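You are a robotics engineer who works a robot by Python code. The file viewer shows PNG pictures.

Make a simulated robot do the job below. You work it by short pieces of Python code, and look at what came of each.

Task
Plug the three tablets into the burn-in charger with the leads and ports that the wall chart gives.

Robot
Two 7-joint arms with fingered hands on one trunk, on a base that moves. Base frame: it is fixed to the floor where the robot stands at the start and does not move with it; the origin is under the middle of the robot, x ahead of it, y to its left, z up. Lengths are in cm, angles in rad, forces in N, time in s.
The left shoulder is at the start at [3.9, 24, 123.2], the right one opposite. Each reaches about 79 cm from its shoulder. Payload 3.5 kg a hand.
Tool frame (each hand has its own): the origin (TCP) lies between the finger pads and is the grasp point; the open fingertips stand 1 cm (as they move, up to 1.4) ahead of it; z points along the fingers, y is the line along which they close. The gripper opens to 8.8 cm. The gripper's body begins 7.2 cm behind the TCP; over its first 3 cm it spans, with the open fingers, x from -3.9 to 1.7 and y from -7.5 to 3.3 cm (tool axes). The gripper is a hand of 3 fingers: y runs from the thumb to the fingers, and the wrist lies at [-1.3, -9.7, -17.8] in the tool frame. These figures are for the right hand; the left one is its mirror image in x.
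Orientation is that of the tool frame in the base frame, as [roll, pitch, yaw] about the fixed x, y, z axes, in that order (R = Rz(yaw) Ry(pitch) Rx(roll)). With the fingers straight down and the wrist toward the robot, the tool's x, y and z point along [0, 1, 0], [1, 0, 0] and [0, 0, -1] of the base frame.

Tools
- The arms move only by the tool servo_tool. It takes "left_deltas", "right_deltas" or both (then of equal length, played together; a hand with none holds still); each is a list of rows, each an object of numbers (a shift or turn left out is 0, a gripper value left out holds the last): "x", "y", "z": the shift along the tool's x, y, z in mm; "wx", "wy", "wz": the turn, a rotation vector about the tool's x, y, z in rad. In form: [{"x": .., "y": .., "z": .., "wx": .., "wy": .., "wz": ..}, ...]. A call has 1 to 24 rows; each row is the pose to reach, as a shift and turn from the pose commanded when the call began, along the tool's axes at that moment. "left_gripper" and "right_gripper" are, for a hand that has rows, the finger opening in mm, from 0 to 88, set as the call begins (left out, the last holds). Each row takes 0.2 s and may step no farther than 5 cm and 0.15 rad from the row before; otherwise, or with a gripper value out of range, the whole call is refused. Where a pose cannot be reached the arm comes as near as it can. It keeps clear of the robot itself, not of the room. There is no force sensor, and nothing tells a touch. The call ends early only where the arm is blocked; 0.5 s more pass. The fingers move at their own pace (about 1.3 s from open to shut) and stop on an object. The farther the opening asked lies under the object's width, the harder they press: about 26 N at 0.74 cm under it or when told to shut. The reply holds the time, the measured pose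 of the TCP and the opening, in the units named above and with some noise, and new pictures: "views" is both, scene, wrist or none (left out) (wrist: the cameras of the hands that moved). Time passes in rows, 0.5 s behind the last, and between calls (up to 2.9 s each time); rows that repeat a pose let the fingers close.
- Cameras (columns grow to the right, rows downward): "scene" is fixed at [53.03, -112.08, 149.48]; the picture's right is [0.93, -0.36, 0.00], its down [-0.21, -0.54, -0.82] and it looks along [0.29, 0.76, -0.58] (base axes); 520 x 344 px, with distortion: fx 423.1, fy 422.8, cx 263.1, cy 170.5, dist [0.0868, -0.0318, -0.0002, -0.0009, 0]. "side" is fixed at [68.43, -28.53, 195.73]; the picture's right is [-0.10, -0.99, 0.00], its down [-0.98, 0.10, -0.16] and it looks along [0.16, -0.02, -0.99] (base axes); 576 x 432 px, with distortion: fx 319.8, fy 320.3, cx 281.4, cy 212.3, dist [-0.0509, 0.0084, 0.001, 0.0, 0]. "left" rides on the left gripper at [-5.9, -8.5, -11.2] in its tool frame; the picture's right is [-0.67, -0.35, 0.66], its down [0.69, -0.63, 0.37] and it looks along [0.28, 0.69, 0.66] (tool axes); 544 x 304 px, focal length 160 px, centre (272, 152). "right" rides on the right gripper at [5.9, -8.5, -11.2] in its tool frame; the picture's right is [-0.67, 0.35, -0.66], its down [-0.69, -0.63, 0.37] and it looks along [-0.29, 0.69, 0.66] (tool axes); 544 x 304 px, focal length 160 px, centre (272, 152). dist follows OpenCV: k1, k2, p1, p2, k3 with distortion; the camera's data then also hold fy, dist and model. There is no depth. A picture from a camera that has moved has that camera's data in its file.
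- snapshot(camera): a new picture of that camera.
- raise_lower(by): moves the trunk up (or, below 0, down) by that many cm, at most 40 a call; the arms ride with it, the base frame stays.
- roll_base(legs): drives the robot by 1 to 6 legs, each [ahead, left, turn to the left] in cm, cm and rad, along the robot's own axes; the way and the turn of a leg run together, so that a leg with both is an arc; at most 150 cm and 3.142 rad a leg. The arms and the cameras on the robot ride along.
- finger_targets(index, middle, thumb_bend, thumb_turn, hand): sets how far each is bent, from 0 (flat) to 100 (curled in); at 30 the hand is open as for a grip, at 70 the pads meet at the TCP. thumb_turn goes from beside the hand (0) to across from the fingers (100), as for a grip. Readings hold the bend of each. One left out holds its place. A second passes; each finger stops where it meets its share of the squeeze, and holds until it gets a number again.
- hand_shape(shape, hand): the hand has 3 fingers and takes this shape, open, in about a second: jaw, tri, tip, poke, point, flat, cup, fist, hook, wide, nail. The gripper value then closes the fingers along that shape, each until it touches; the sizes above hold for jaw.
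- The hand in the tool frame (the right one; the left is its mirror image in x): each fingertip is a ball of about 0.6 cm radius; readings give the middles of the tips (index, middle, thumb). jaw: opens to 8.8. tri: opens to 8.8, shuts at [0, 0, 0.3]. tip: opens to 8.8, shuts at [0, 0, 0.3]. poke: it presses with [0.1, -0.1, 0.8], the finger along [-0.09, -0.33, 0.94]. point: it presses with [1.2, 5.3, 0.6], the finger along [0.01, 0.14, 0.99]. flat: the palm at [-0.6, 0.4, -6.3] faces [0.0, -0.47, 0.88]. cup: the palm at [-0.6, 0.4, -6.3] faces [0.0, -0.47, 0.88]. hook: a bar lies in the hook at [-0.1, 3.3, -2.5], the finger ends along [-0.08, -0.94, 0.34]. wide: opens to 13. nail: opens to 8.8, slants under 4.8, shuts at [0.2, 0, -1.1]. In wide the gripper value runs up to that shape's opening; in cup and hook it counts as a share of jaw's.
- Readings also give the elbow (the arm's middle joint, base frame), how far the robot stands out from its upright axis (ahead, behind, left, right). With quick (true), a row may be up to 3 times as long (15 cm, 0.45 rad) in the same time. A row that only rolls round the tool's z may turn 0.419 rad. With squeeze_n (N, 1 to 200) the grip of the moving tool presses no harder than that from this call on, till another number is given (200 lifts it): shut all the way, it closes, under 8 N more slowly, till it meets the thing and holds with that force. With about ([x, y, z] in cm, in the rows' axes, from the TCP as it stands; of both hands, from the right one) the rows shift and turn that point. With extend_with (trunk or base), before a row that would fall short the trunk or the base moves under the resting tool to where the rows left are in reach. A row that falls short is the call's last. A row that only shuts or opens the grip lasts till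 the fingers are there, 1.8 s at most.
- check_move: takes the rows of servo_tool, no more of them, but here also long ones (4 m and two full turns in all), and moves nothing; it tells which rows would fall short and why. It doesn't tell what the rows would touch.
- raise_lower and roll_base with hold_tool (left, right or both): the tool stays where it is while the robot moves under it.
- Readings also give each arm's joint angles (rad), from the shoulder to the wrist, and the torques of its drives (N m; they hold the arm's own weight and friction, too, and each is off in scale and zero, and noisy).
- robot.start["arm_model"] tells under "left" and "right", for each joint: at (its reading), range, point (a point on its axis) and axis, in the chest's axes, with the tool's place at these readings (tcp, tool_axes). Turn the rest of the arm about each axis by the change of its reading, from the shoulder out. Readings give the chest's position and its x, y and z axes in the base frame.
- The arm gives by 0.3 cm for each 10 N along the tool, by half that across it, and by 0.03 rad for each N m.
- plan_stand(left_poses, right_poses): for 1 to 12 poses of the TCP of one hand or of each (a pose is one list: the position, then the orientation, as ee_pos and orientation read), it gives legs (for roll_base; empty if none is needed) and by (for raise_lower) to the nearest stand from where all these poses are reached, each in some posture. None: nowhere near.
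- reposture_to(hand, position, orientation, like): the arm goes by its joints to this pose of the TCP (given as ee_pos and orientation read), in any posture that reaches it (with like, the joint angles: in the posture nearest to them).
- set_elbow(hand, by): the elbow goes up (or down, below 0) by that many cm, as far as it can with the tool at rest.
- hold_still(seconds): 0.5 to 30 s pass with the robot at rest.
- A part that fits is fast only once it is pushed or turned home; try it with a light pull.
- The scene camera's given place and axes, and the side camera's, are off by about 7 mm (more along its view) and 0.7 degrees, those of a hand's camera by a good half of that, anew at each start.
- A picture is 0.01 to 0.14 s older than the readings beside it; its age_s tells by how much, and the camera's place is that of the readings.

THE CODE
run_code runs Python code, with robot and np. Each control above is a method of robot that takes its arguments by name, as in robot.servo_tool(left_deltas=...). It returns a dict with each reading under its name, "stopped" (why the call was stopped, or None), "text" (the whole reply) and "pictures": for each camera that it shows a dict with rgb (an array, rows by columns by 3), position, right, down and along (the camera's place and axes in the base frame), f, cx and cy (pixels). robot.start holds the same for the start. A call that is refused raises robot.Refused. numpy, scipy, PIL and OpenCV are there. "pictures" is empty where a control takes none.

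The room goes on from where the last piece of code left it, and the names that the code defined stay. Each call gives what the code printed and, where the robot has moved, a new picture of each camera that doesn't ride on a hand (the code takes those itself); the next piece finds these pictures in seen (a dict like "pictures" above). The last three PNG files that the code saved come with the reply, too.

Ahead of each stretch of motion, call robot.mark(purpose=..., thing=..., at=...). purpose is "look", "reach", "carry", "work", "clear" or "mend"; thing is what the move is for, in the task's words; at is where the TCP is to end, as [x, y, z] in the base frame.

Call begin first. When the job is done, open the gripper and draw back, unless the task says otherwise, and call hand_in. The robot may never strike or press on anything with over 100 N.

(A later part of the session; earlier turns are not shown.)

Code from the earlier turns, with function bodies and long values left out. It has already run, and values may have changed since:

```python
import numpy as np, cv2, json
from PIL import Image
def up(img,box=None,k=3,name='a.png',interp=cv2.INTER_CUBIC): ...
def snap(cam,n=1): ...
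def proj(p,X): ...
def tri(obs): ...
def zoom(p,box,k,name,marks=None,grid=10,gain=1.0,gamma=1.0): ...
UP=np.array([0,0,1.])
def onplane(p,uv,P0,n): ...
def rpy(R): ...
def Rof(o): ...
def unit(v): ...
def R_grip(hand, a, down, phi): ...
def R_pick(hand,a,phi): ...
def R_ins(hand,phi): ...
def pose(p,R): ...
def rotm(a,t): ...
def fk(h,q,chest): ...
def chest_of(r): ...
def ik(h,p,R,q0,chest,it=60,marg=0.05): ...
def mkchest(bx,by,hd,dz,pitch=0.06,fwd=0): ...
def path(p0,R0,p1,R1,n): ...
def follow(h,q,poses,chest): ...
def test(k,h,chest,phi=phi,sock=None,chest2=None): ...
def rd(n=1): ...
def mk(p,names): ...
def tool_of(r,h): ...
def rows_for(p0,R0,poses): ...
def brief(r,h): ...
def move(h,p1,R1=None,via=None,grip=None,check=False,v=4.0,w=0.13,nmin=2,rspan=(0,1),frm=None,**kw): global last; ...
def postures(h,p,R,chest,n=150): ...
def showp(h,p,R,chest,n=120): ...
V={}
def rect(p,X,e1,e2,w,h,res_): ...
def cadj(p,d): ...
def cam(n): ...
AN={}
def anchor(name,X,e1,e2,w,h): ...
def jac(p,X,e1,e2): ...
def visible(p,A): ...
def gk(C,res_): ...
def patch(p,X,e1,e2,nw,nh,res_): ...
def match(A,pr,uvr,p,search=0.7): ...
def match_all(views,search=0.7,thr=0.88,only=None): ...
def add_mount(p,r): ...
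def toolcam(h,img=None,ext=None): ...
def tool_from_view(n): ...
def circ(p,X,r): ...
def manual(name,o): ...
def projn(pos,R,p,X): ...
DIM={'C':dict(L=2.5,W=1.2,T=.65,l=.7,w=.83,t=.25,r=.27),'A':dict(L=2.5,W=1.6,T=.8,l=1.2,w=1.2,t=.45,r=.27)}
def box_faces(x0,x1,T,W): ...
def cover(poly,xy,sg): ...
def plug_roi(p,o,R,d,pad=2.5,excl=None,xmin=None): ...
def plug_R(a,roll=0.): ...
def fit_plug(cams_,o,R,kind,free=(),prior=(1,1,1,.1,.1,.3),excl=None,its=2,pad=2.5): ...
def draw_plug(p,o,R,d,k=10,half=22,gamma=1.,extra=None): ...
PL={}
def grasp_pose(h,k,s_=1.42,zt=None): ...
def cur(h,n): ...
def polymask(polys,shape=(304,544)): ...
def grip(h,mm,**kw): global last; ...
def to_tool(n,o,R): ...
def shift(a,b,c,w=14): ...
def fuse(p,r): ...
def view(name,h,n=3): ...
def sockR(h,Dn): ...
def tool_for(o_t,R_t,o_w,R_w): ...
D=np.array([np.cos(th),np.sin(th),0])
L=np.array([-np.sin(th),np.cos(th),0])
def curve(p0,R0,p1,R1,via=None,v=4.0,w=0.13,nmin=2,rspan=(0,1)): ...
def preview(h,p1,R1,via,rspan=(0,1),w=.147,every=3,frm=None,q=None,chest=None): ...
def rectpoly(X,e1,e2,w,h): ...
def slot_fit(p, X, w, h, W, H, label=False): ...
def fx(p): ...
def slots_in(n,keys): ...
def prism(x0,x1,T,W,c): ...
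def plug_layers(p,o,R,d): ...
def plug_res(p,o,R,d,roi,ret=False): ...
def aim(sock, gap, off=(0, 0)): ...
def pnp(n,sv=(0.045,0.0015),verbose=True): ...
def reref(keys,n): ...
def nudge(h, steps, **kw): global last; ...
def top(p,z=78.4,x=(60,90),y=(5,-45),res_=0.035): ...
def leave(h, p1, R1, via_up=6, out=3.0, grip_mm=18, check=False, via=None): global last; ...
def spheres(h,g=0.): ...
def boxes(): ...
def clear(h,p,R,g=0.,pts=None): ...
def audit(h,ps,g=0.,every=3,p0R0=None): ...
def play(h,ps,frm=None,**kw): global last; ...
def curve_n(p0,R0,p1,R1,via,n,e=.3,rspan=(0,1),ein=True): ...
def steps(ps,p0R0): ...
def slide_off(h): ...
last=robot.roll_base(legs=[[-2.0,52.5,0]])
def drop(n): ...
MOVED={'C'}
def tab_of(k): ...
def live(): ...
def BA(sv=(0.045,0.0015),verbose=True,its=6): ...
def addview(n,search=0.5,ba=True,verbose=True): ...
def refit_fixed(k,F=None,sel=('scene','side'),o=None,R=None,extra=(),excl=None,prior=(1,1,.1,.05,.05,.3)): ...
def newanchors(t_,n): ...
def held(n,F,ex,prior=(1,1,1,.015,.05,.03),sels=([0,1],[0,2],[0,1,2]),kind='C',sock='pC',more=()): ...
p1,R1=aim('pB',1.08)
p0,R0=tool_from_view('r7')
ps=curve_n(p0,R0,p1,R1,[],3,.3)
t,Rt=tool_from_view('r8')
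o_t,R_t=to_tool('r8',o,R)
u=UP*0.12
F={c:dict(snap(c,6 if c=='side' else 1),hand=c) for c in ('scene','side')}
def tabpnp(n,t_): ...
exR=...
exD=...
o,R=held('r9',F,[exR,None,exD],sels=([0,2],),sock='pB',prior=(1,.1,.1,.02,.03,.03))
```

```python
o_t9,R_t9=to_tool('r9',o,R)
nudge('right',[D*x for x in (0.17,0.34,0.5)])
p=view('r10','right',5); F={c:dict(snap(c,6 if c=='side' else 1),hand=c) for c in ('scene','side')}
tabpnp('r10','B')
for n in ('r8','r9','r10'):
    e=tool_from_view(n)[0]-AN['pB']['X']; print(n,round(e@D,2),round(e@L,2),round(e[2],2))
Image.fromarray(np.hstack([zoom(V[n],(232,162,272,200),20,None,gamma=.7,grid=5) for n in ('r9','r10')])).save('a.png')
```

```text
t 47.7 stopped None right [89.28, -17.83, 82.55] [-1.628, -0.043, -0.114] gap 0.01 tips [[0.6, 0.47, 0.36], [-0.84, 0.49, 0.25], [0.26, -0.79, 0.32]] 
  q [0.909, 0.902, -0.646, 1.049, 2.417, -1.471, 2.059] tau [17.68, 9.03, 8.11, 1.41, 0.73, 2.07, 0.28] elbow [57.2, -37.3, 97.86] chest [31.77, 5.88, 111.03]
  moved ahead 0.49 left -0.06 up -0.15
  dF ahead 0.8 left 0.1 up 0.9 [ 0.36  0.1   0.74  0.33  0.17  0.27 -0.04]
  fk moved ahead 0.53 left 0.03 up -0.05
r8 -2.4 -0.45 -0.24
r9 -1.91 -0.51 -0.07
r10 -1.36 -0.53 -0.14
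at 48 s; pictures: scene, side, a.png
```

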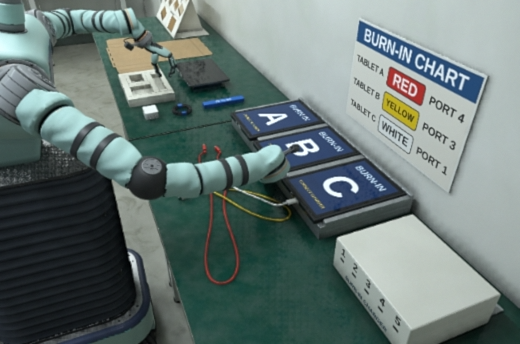

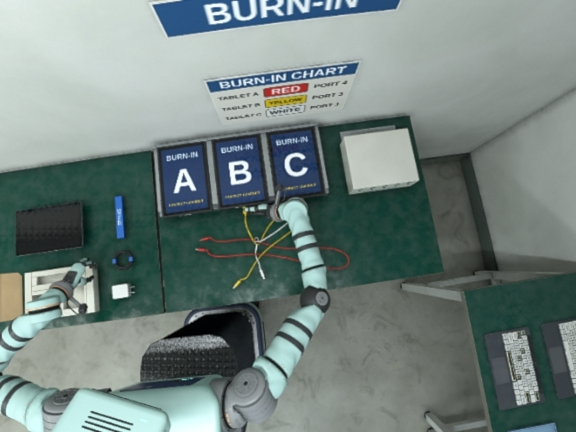

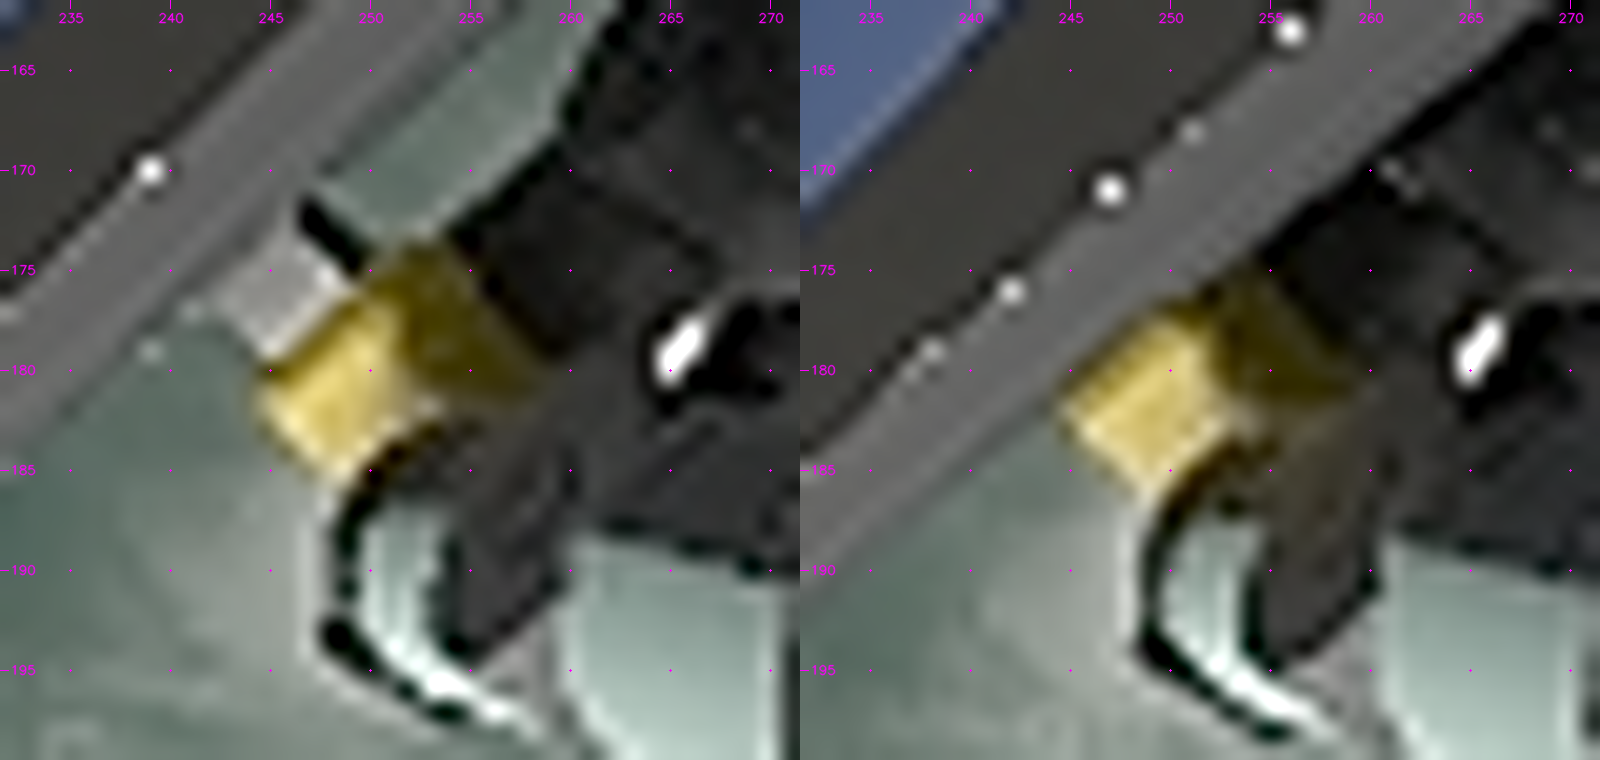

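```python
nudge('right',[D*x for x in (0.14,0.26)])
p=view('r11','right',3); tabpnp('r11','B')
nudge('right',[D*x for x in (-0.35,-0.65,-0.88)])
p=view('r12','right',3); tabpnp('r12','B')
for n in ('r10','r11','r12'):
    e=tool_from_view(n)[0]-AN['pB']['X']; print(n,round(e@D,2),round(e@L,2),round(e[2],2))
Image.fromarray(np.hstack([zoom(V[n],(236,162,269,197),16,None,gamma=.7,grid=5) for n in ('r10','r11','r12')])).save('a.png')
```

```text
t 48.6 stopped None right [89.34, -17.82, 82.51] [-1.63, -0.045, -0.115] gap 0.01 tips [[0.6, 0.47, 0.36], [-1.09, 0.48, 0.28], [-0.01, -0.76, 0.26]] 
  q [0.916, 0.895, -0.648, 1.03, 2.419, -1.478, 2.054] tau [17.42, 9.42, 7.88, 1.32, 0.64, 2.11, 0.32] elbow [57.15, -36.88, 98.06] chest [31.72, 5.91, 111.04]
  moved ahead 0.06 left 0.01 up -0.04
  dF ahead 0.2 left -0.5 up -0.4 [-0.26  0.39 -0.23 -0.09 -0.09  0.04  0.04]
  fk moved ahead 0.14 left -0.06 up -0.09
t 49.7 stopped None right [89.06, -17.77, 82.62] [-1.627, -0.045, -0.118] gap 0.01 tips [[0.6, 0.47, 0.36], [-1.09, 0.48, 0.28], [0.21, -0.75, 0.15]] 
  q [0.892, 0.916, -0.641, 1.082, 2.412, -1.454, 2.066] tau [13.39, 9.95, 5.45, 2.21, 0.55, -0.27, -0.07] elbow [56.41, -37.55, 98.09] chest [32.02, 5.7, 111.02]
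  moved ahead -0.28 left 0.06 up 0.11
  dF ahead -14.6 left -2.1 up 0.9 [-4.03  0.53 -2.43  0.89 -0.09 -2.38 -0.39]
  fk moved ahead -0.32 left -0.17 up 0.05
r10 -1.36 -0.53 -0.14
r11 -1.21 -0.54 -0.2
r12 -1.44 -0.5 -0.16
at 50 s; pictures: scene, side, a.png
```

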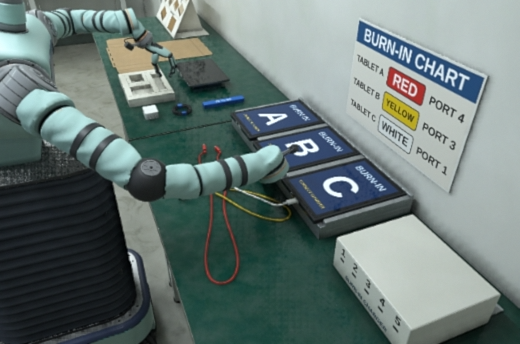

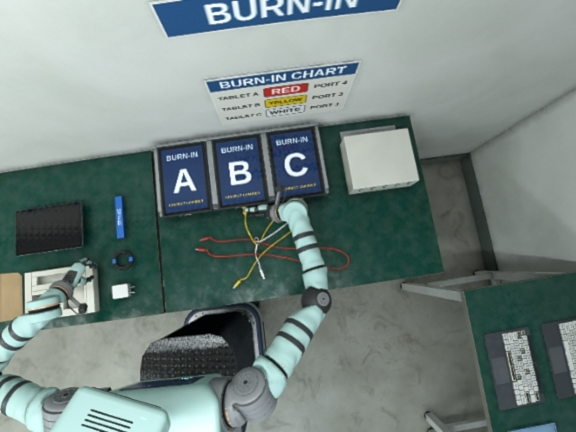

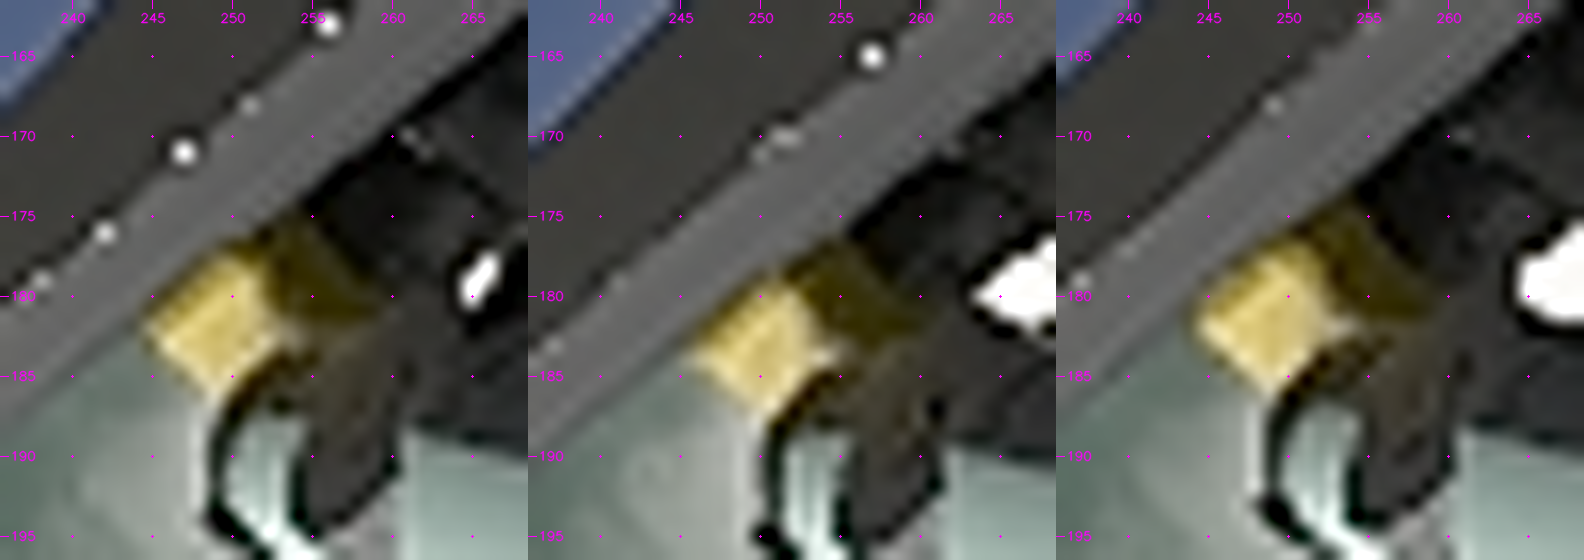

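```python
for n in ('r9','r10','r11','r12'): drop(n)
MOVED.add('B')
F={c:dict(snap(c,6),hand=c) for c in ('scene','side')}
X,e=tri([(cam('r2'),(77,28.5)),(cam('r3'),(296,118)),(cam('l12'),(243,254))]); X2,e2=tri([(cam('r2'),(103,49)),(cam('l12'),(250,243))]); print(X,e,X2,e2)
a=unit((X-X2)*[1,1,0]); X[2]=78.6
exr3=polymask([[(296,131),(315,123),(330,140),(300,150)]])
refit_fixed('rC',F,o=X,R=plug_R(a),extra=[cam('r2'),cam('r3'),cam('l12')],excl=[None,exr3,None,None,None],sel=('side',))
```

```text
[80.37 -0.54 79.25] [ 0.2  0.9 -0.1 -0.9 -1.   0.5] [81.72 -1.81 77.65] [-0.1  0.1 -0.1 -0.1]
rC [80.77 -0.13 78.57] [ 3.2  2.2 99.2] [0.01 0.03 0.03 0.01 0.01 0.01]
at 50 s; pictures: a.png
```

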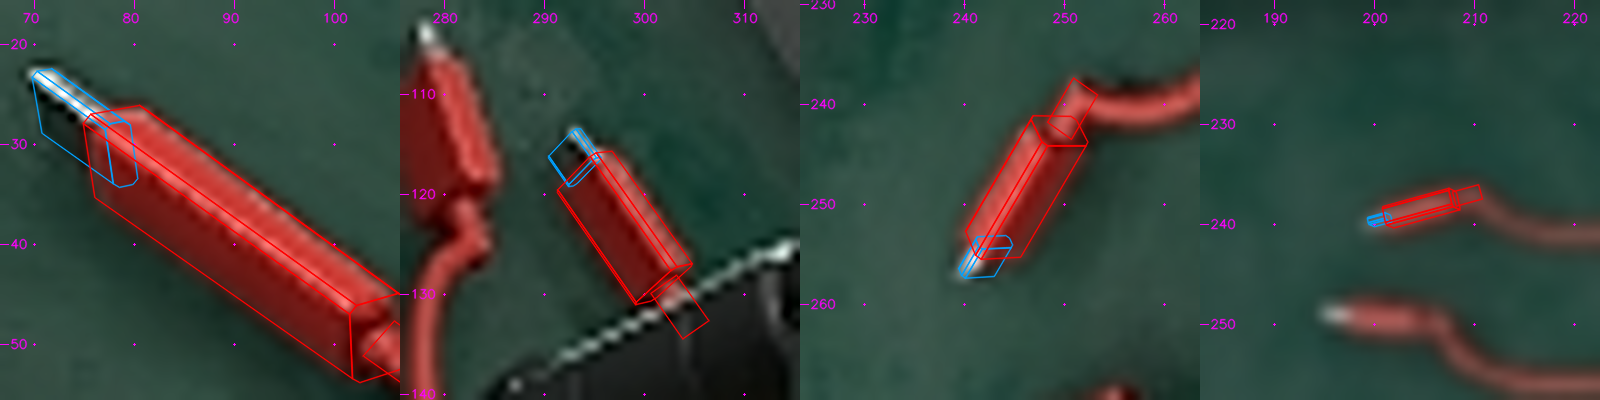

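```python
g,Rp=grasp_pose('right','rC',1.45,79.13); hov=g-Rp[:,2]*2.2
f=slide_off('right'); s0,R0=f[-1]
ps=f+curve_n(s0,R0,hov,Rp,[s0+UP*7-D*2,hov-Rp[:,2]*11],18,.3,rspan=(0,.93),ein=False)
print(steps(ps,tool_of(last,'right'))); audit('right',ps,2.2,2)
```

```text
(np.float64(2.36), 0.147)
1 [ 89.  -17.9  82.6] {'tray': (0.1, 5), 'charger': (18.7, 14), 'table': (0.6, 6)} elb [ 57. -37.  98.] [ 0.9   0.9  -0.64  1.05  2.42 -1.47  2.05] 0.0
3 [ 88.8 -20.   82.8] {'tray': (0.4, 5), 'charger': (16.9, 14), 'table': (0.8, 6)} elb [ 57. -38.  98.] [ 0.9   0.93 -0.63  1.02  2.46 -1.51  2.03] 0.0
5 [ 88.4 -21.   86.4] {'tray': (0.8, 5), 'charger': (17.6, 14), 'table': (4.4, 6)} elb [ 56. -39. 100.] [ 0.9   1.   -0.62  1.1   2.5  -1.54  2.11] 0.0
7 [ 87.5 -20.2  88.7] {'tray': (2.1, 5), 'charger': (21.2, 14), 'table': (6.9, 6)} elb [ 56. -40. 102.] [ 0.94  1.05 -0.61  1.22  2.39 -1.56  2.01] 0.0
9 [ 86.4 -18.1  90.1] {'tray': (4.3, 5), 'charger': (26.0, 14), 'table': (8.9, 6)} elb [ 56. -40. 103.] [ 0.96  1.08 -0.61  1.38  2.25 -1.55  1.93] 0.0
11 [ 85.2 -15.3  90.7] {'tray': (5.7, 6), 'charger': (31.1, 14), 'table': (9.9, 4)} elb [ 57. -40. 103.] [ 0.99  1.08 -0.62  1.54  2.08 -1.53  1.88] 0.0
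13 [ 84.  -12.1  90.5] {'tray': (6.3, 4), 'charger': (33.9, 18), 'table': (10.3, 4)} elb [ 57. -39. 103.] [ 1.01  1.05 -0.65  1.68  1.89 -1.52  1.84] 0.0
15 [83.  -9.  89.6] {'tray': (6.3, 4), 'charger': (35.1, 17), 'table': (9.6, 1)} elb [ 58. -38. 102.] [ 1.03  1.   -0.7   1.8   1.7  -1.52  1.8 ] 0.0
17 [82.2 -6.3 88.1] {'tray': (5.9, 4), 'charger': (35.1, 16), 'table': (8.4, 1)} elb [ 59. -37. 101.] [ 1.04  0.93 -0.76  1.88  1.5  -1.53  1.76] 0.0
19 [81.6 -4.1 86.1] {'tray': (5.4, 4), 'charger': (34.9, 16), 'table': (6.7, 1)} elb [ 60. -35. 100.] [ 1.03  0.87 -0.82  1.94  1.31 -1.53  1.69] 0.0
21 [81.2 -2.7 83.8] {'tray': (4.9, 6), 'charger': (35.1, 16), 'table': (4.7, 1)} elb [ 60. -34.  98.] [ 1.    0.81 -0.89  1.96  1.11 -1.51  1.59] 0.0
23 [81.1 -1.9 81.3] {'tray': (4.5, 6), 'charger': (35.5, 16), 'table': (2.2, 1)} elb [ 59. -33.  96.] [ 0.97  0.77 -0.92  1.93  1.02 -1.46  1.56] 0.0
24 every row is in reach
at 50 s; pictures: scene, side
```

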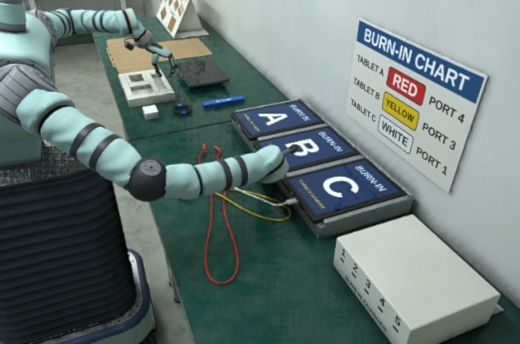

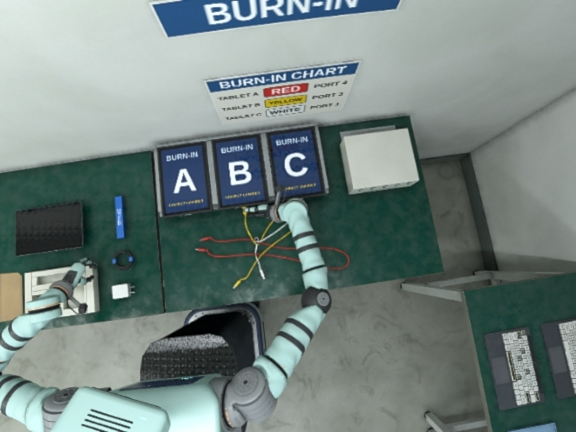

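```python
robot.mark(purpose='reach',thing='red lead, small plug',at=[float(round(x,1)) for x in g])
play('right',ps,right_gripper=21)
p=view('r13','right',4); addview('r13',verbose=False)
up(p['rgb'],None,3,'b.png')
F={c:dict(snap(c,5),hand=c) for c in ('scene','side')}
Image.fromarray(np.hstack([draw_plug(cam('r13'),*PL['rC'],12,30),zoom(F['side'],(225,185,315,275),8,None)])).save('a.png')
```

```text
t 55.8 stopped None right [80.79, -1.82, 81.28] [-3.141, -0.174, 1.727] gap 2.06 tips [[0.55, 1.72, 0.27], [-0.96, 1.61, 0.26], [0.01, -1.7, 0.3]] 
  q [0.969, 0.775, -0.916, 1.95, 1.019, -1.482, 1.583] tau [12.71, 5.36, 6.31, 2.51, -0.17, 0.37, 0.13] elbow [58.79, -33.53, 96.29] chest [31.92, 5.8, 110.99]
  err [-0.27  0.12 -0.02] [-0.001  0.    -0.004]
r13 ['letA', 'sA0', 'sA1', 'sA2', 'cAFL', 'cABL', 'pA', 'w03', 'nA', 'sAt1', 'sAt2', 'sAt3', 'sAt4', 'sAl0', 'sAl1', 'sAl2', 'sAl3'] [ 0.025 -0.034  0.01  -0.     0.001 -0.001]
at 56 s; pictures: scene, side, b.png, a.png
```

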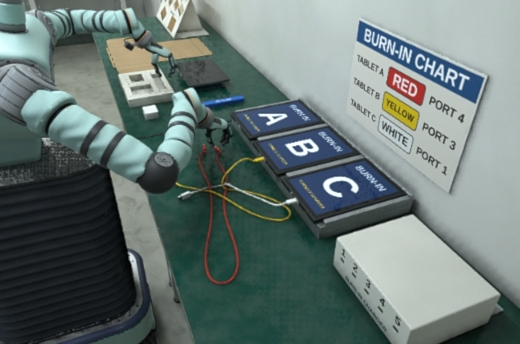

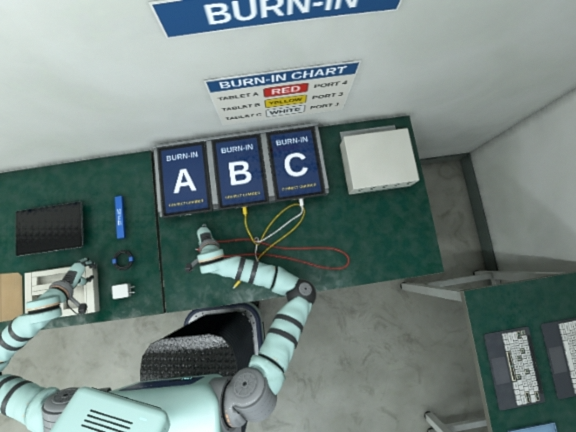

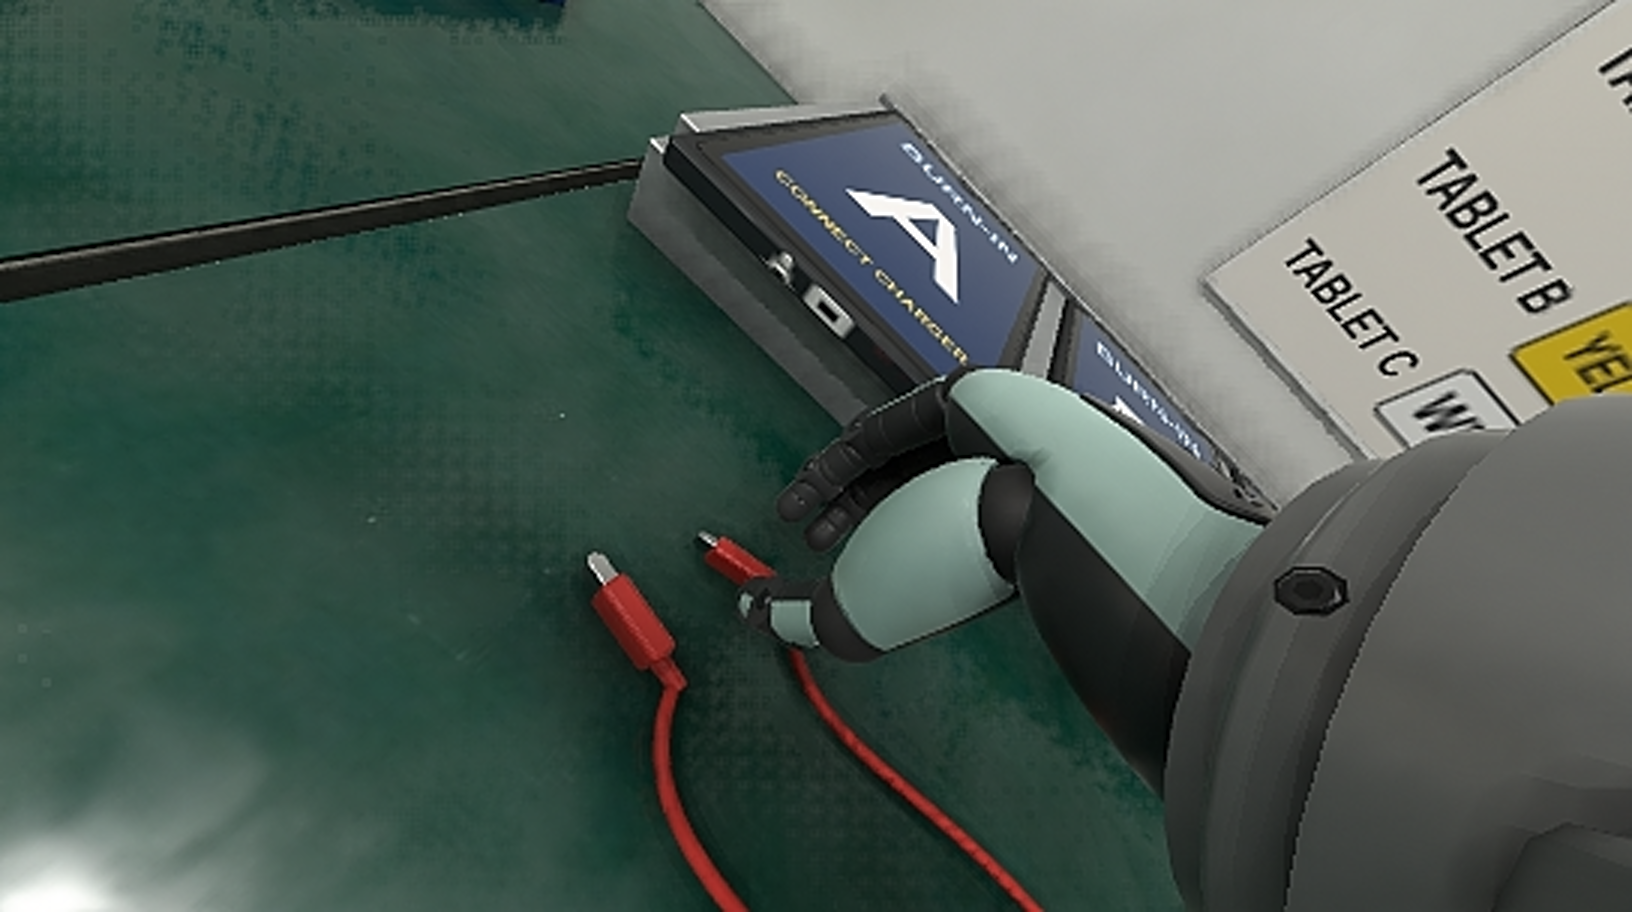

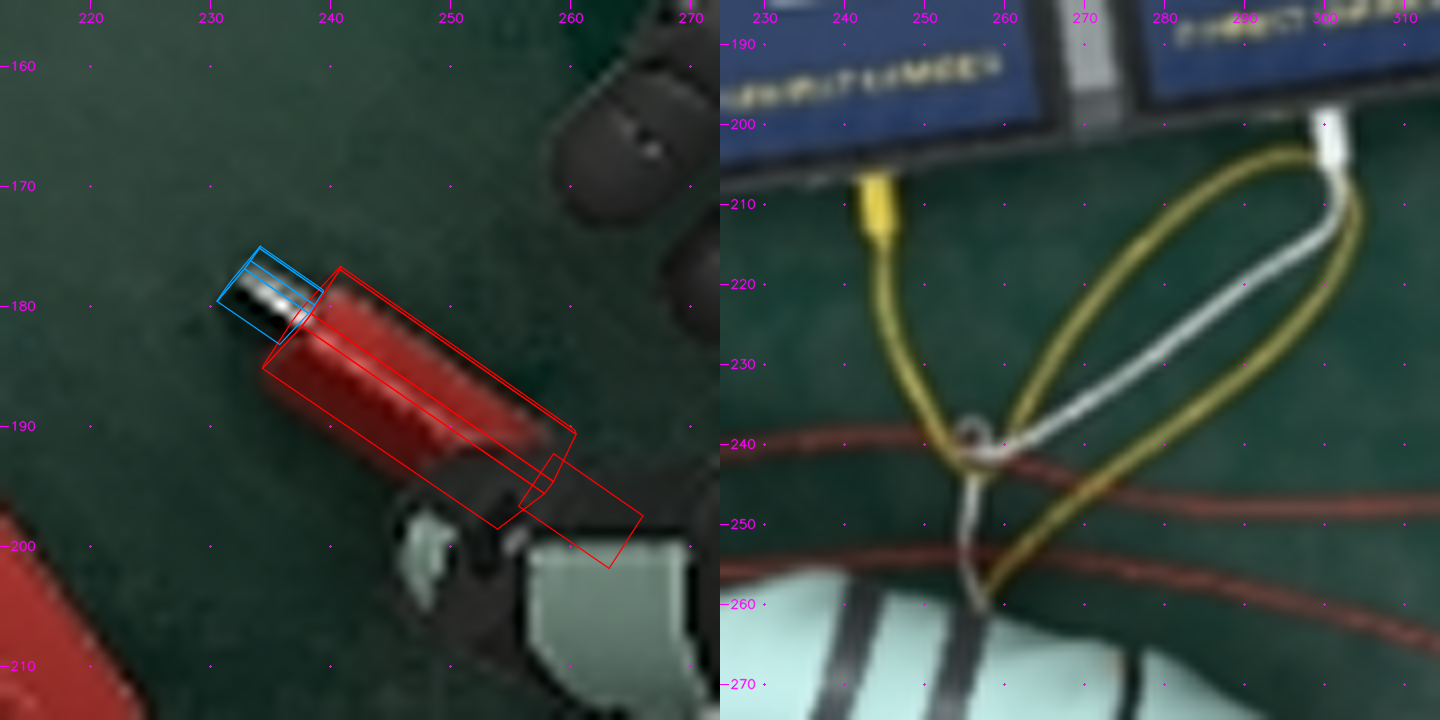

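```python
exR=polymask([[(244,194),(250,190),(275,189),(275,225),(243,225)]])
refit_fixed('rC',F,sel=(),extra=[cam('r13')],excl=[exR],prior=(1,1,.02,.02,.02,.3),o=np.r_[PL['rC'][0][:2],78.6],R=plug_R(PL['rC'][1][:,0]*[1,1,0]))
g,Rp=grasp_pose('right','rC',1.45,79.13); print(g)
move('right',g,Rp,v=1.2,via=[g-Rp[:,2]*1.0],frm=tool_from_view('r13'))
p=view('r14','right',3); addview('r14',ba=False); e=tool_from_view('r14')[0]-g; print(e,Rp.T@e)
if np.abs(e).max()<0.16:
    grip('right',0)
    p=view('r15','right',3); addview('r15',ba=False)
    Image.fromarray(np.hstack([draw_plug(cam(n),*PL['rC'],12,32) for n in ('r14','r15')])).save('b.png')
```

```text
rC [80.64 -0.18 78.6 ] [  3.3  -0.3 101.6] [0.02 0.02 0.02 0.03 0.02 0.01]
[80.92670423 -1.60538117 79.13      ]
t 56.7 stopped None right [80.97, -1.66, 79.14] [3.135, -0.167, 1.77] gap 2.08 tips [[0.55, 1.72, 0.27], [-0.96, 1.61, 0.26], [0.01, -1.7, 0.3]] 
  q [0.941, 0.759, -0.937, 1.904, 0.962, -1.396, 1.501] tau [11.51, 5.1, 5.94, 2.67, 0.05, 0.24, 0.15] elbow [58.57, -33.3, 95.25] chest [31.89, 5.79, 111.0]
  err [ 0.04 -0.05  0.01] [-0.006 -0.008 -0.004]
r14 ['letA', 'sA0', 'sA1', 'sA2', 'sA3', 'pA', 'w03', 'w13', 'nA', 'sAt0', 'sAt1', 'sAt2', 'sAt3', 'sAt4', 'sAl0', 'sAl1', 'sAl2', 'sAl3'] [ 0.022 -0.069 -0.031 -0.001  0.001 -0.001]
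[ 0.07609465 -0.03464428 -0.0229435 ] [-0.05246086  0.06758373  0.01404718]
t 58.2 stopped None right [80.94, -1.68, 79.1] [3.137, -0.17, 1.77] gap 0.15 tips [[0.51, 0.62, 0.28], [-0.88, 0.76, 0.36], [-0.02, -0.72, 0.17]] 
  q [0.941, 0.759, -0.939, 1.904, 0.962, -1.396, 1.503] tau [12.46, 4.78, 5.91, 2.43, -0.04, 0.24, 0.09] elbow [58.49, -33.02, 95.47] chest [31.89, 5.78, 110.99]
r15 ['letA', 'sA0', 'sA1', 'sA2', 'sA3', 'pA', 'w03', 'w13', 'nA', 'sAt1', 'sAt2', 'sAt3', 'sAt4', 'sAl0', 'sAl1', 'sAl2', 'sAl3'] [ 0.014 -0.062 -0.028 -0.001 -0.    -0.001]
at 58 s; pictures: scene, side, a.png, b.png
```

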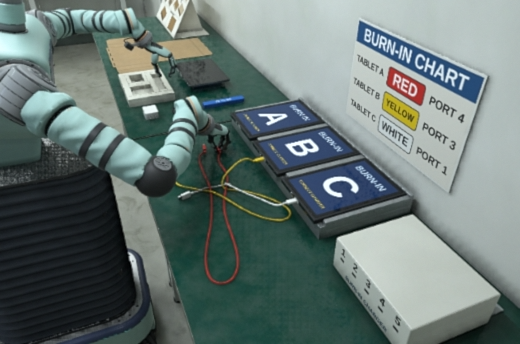

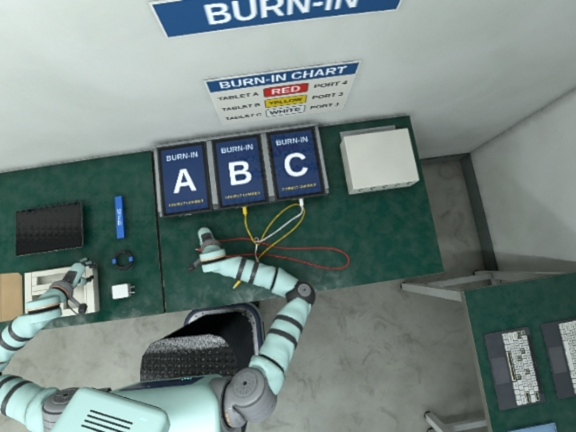

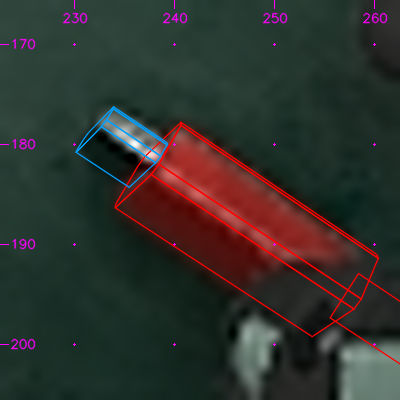

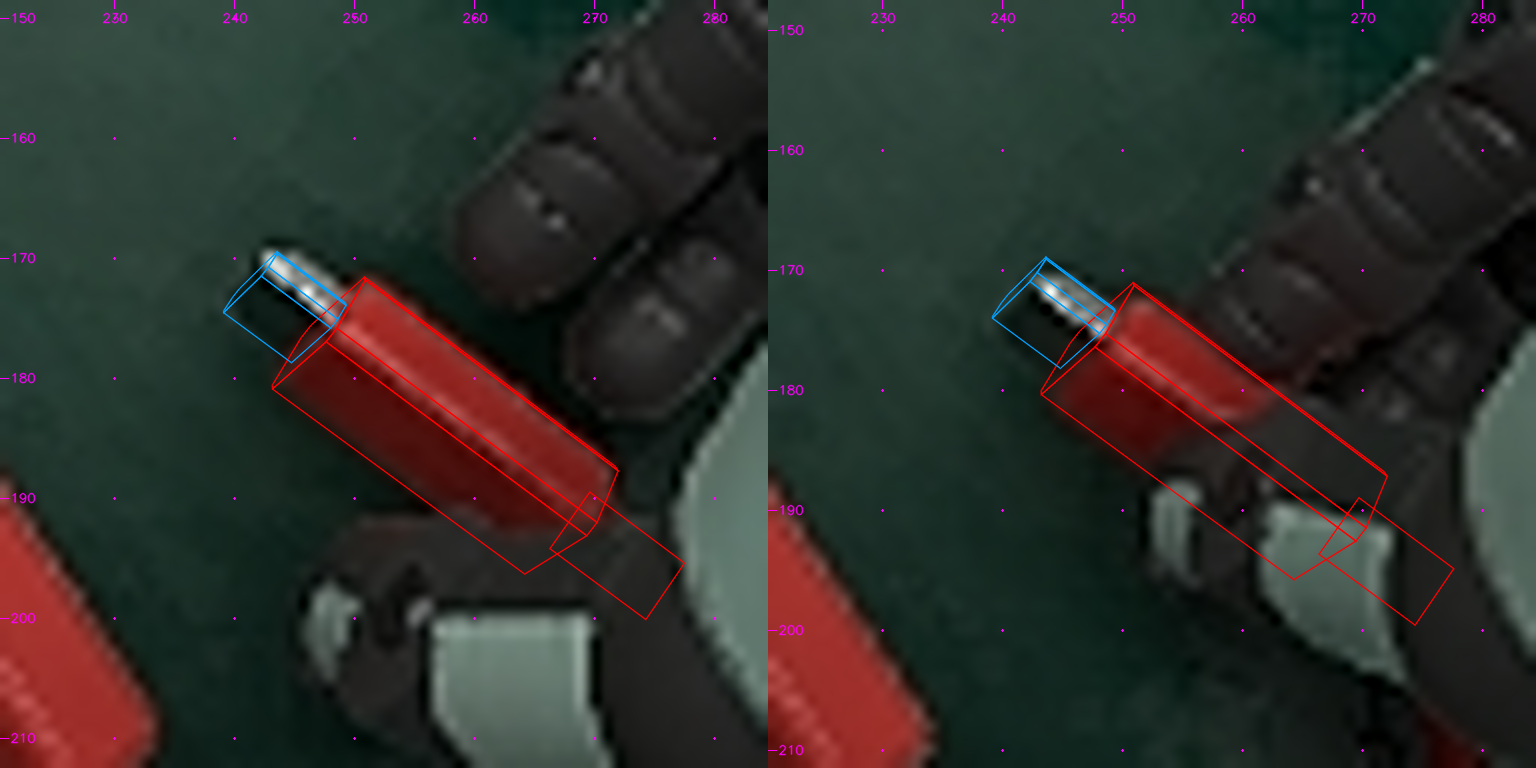

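```python
a=unit([.985,0,.174]); R_t=np.stack([a,[0,1,0],np.cross(a,[0,1,0])],1); o_t=np.array([1.42,-.13,.75])
pre,Rpre=tool_for(o_t,R_t,AN['pA']['X']-D*6.0+UP*1.3,sockR(None,D))
p0,R0=tool_of(last,'right')
ps=curve(p0,R0,pre,Rpre,[p0+[0,0,6.5],pre+[-1.5,-2,2.5]],4,.14,rspan=(0.05,1)); audit('right',ps,0.3,4)
robot.mark(purpose='carry',thing='red lead, small plug to tablet A',at=[88.3,2.6,82.7])
play('right',ps,frm=tool_from_view('r15'))
p=view('r16','right',6); F={c:dict(snap(c,6),hand=c) for c in ('scene','side')}
up(p['rgb'],None,3,'a.png'); addview('r16',verbose=False)
t,Rt=tool_from_view('r16'); o=t+Rt@o_t; R=Rt@R_t
Image.fromarray(np.hstack([draw_plug(p,o,R,DIM['C'],14,18) for p in (cam('r16'),fx(F['scene']),fx(F['side']))])).save('b.png')
```

```text
3 [80.9 -1.6 81.3] {'tray': (5.2, 6), 'charger': (35.6, 16), 'table': (2.1, 1)} elb [ 59. -33.  96.] [ 0.97  0.77 -0.89  1.89  1.12 -1.45  1.6 ] 0.0
7 [80.9 -1.1 83.7] {'tray': (4.9, 5), 'charger': (35.4, 16), 'table': (4.2, 1)} elb [ 60. -33.  97.] [ 1.    0.78 -0.8   1.81  1.43 -1.5   1.86] 0.0
11 [81.1 -0.1 85.1] {'tray': (4.9, 7), 'charger': (35.5, 16), 'table': (5.1, 4)} elb [ 59. -33.  97.] [ 0.97  0.77 -0.73  1.72  1.67 -1.46  2.14] 0.0
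15 [81.5  1.2 85.1] {'tray': (5.0, 7), 'charger': (35.6, 17), 'table': (4.0, 6)} elb [ 58. -33.  95.] [ 0.89  0.74 -0.68  1.65  1.81 -1.34  2.38] 0.0
19 [82.   2.1 84.3] {'tray': (6.1, 5), 'charger': (36.0, 17), 'table': (2.8, 6)} elb [ 56. -33.  93.] [ 0.82  0.7  -0.65  1.62  1.86 -1.22  2.56] 0.0
21 [82.2  2.5 83.9] {'tray': (6.3, 5), 'charger': (36.3, 17), 'table': (2.4, 7)} elb [ 56. -33.  92.] [ 0.79  0.68 -0.64  1.61  1.86 -1.17  2.61] 0.01
22 every row is in reach
t 62.9 stopped None right [82.23, 2.54, 84.07] [-1.57, 0.004, -0.131] gap 0.14 tips [[0.51, 0.62, 0.28], [-0.98, 0.72, 0.35], [0.02, -0.48, 0.22]] 
  q [0.792, 0.688, -0.639, 1.618, 1.868, -1.176, 2.618] tau [12.79, 5.32, 6.41, 3.53, 0.36, 0.57, 0.05] elbow [56.04, -32.75, 91.97] chest [31.91, 5.78, 111.0]
  err [-0.01  0.08  0.14] [0.001 0.004 0.007]
r16 ['sA2', 'nA', 'sAt1', 'sAt3', 'sAt4', 'sAl0'] [ 0.023 -0.037  0.014 -0.    -0.001 -0.   ]
at 63 s; pictures: scene, side, a.png, b.png
```

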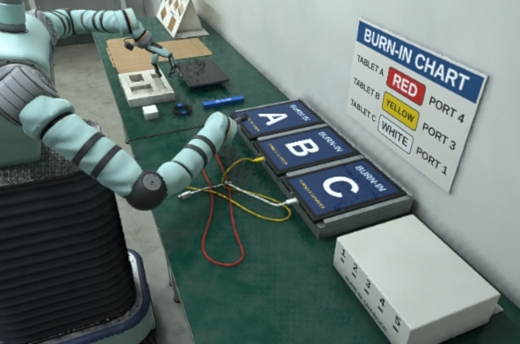

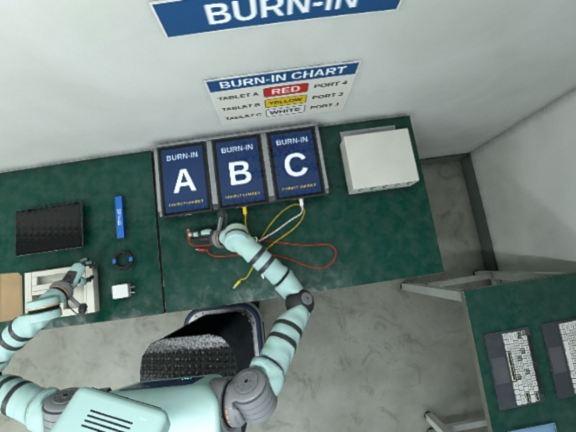

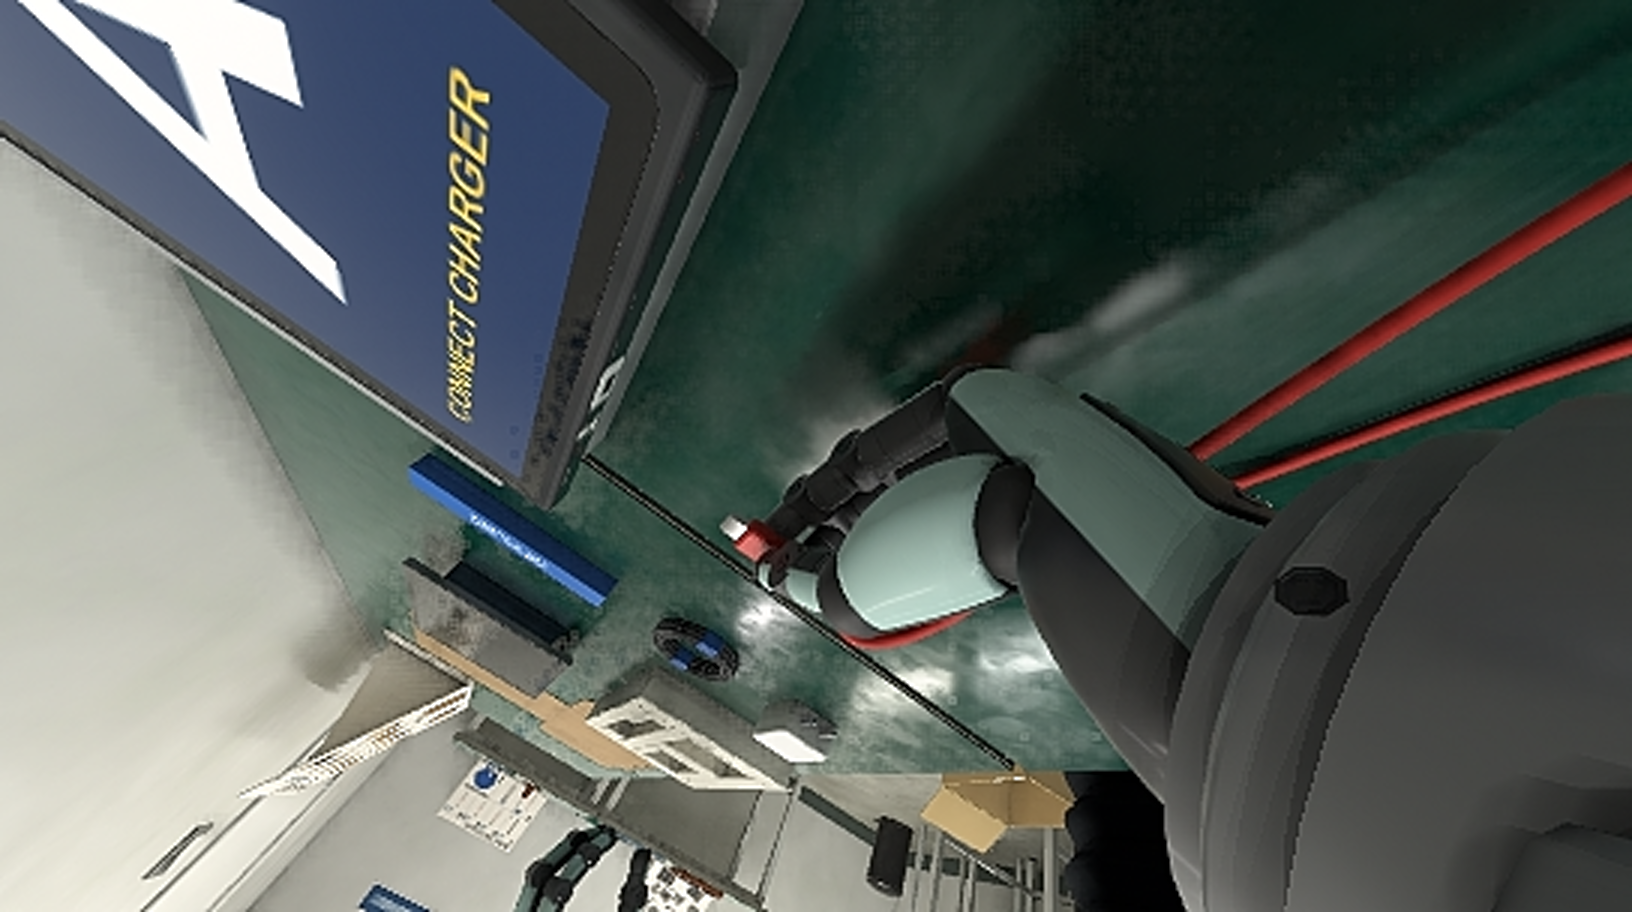

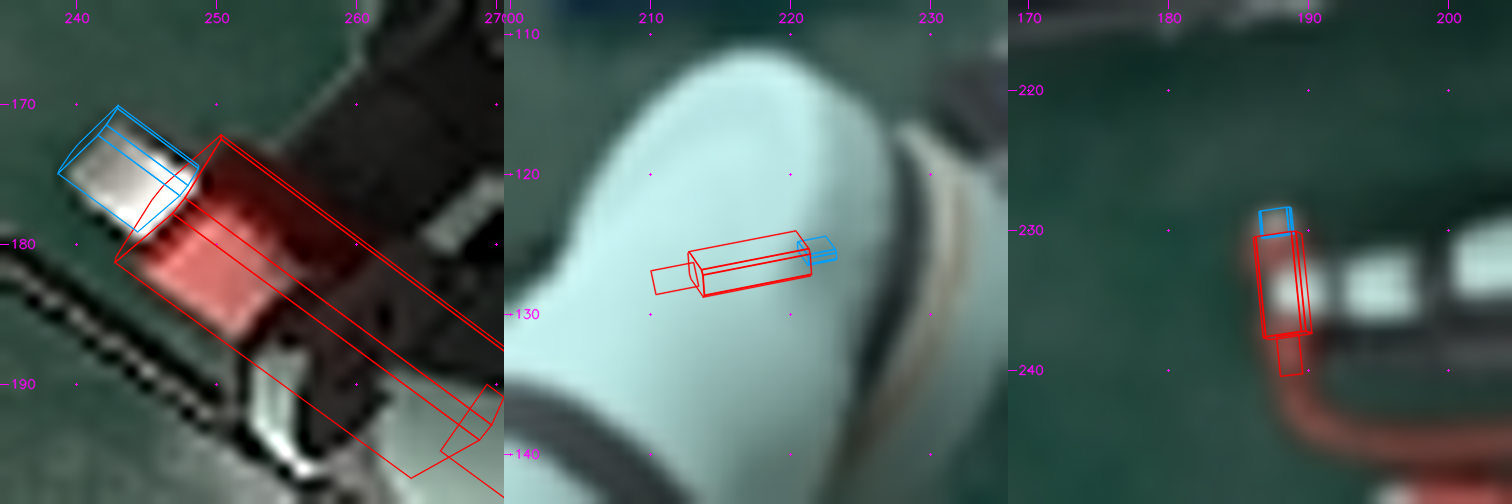

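```python
newanchors('A','r16'); BA()
exR=polymask([[(253,160),(290,160),(290,215),(250,215),(251,187),(255,183),(259,182),(259,178),(254,173)],[(225,174),(240,181),(252,191),(250,200),(225,190)]])
exD=polymask([[(188,232),(191,231),(204,229),(204,241),(191,239),(190,236),(188,236)]],(432,576))
o,R=held('r16',F,[exR,None,exD],sels=([0,2],),sock='pA',prior=(1,.15,.15,.02,.05,.04))
o_t,R_t=to_tool('r16',o,R)
reref([k for k in AN if k[:2]=='sA'],'r16')
```

```text
{'sAu0': ['r13', 'r14', 'r15', 'l12', 'r6', 'r3', 'r4', 'r5', 'side', 'r16'], 'sAu1': ['r13', 'r14', 'r15', 'r6', 'l12', 'r3', 'r4', 'r5', 'side', 'l0', 'scene', 'r16'], 'sAu2': ['r13', 'r14', 'r15', 'r0', 'r3', 'side', 'r16'], 'sAu3': ['r13', 'r14', 'r15', 'r3', 'r0', 'l0', 'side', 'scene', 'r16'], 'sAu4': ['r13', 'r14', 'r15', 'r3', 'r4', 'r5', 'r0', 'l0', 'side', 'scene', 'r16']}
left [ 1.495e-01 -2.268e-01  5.252e-01 -5.000e-04  4.400e-03 -5.000e-04] sd [0.033 0.036 0.04 ]
right [ 0.3525 -0.1324  0.1621  0.0015 -0.0024  0.0049] sd [0.026 0.029 0.037]
angles [2.11 2.07 2.06] [  4.39  89.75  89.8  118.25  83.46  82.76  82.75]
{'l0': (44, 0.14), 'r0': (64, 0.09), 'l1': (27, 0.07), 'r1': (14, 0.04), 'l2': (16, 0.09), 'scene': (93, 0.1), 'side': (84, 0.1), 'l3': (19, 0.09), 'l4': (19, 0.09), 'l5': (18, 0.09), 'l6': (8, 0.07), 'l7': (9, 0.05), 'l12': (18, 0.1), 'r2': (32, 0.06), 'r3': (19, 0.09), 'r4': (10, 0.13), 'r5': (10, 0.18), 'r6': (24, 0.07), 'r7': (14, 0.06), 'r8': (22, 0.06), 'r13': (22, 0.08), 'r14': (23, 0.06), 'r15': (22, 0.08), 'r16': (11, 0.1)}
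port1 [ 91.99 -59.42  82.76] [0.04 0.04 0.04] ['l1', 'l2', 'scene', 'r1', 'l3', 'l4', 'l5']
port3 [ 92.32 -68.2   82.76] [0.05 0.04 0.04] ['scene', 'r1', 'l2', 'l3', 'l4', 'l5']
port4 [ 92.49 -72.59  82.76] [0.05 0.05 0.04] ['scene', 'r1', 'l4', 'l5']
pA [89.75  3.23 82.75] [0.05 0.04 0.03] ['l0', 'r0', 'l12', 'r3', 'r4', 'r5', 'r13', 'r14', 'r15']
pB [ 90.48 -17.25  82.75] [0.04 0.04 0.03] ['r0', 'l0', 'r2', 'r6']
pC [ 91.23 -37.77  82.75] [0.04 0.04 0.03] ['r0', 'l1', 'l3', 'l4', 'l6']
[0, 2] nose from socket: ahead -5.39 left 0.11 up 1.35 tool [ 1.32 -0.07  0.78] rot [ 4.4 -2.7  1. ] [0.012 0.034 0.054] 389
at 63 s; pictures: b.png
```

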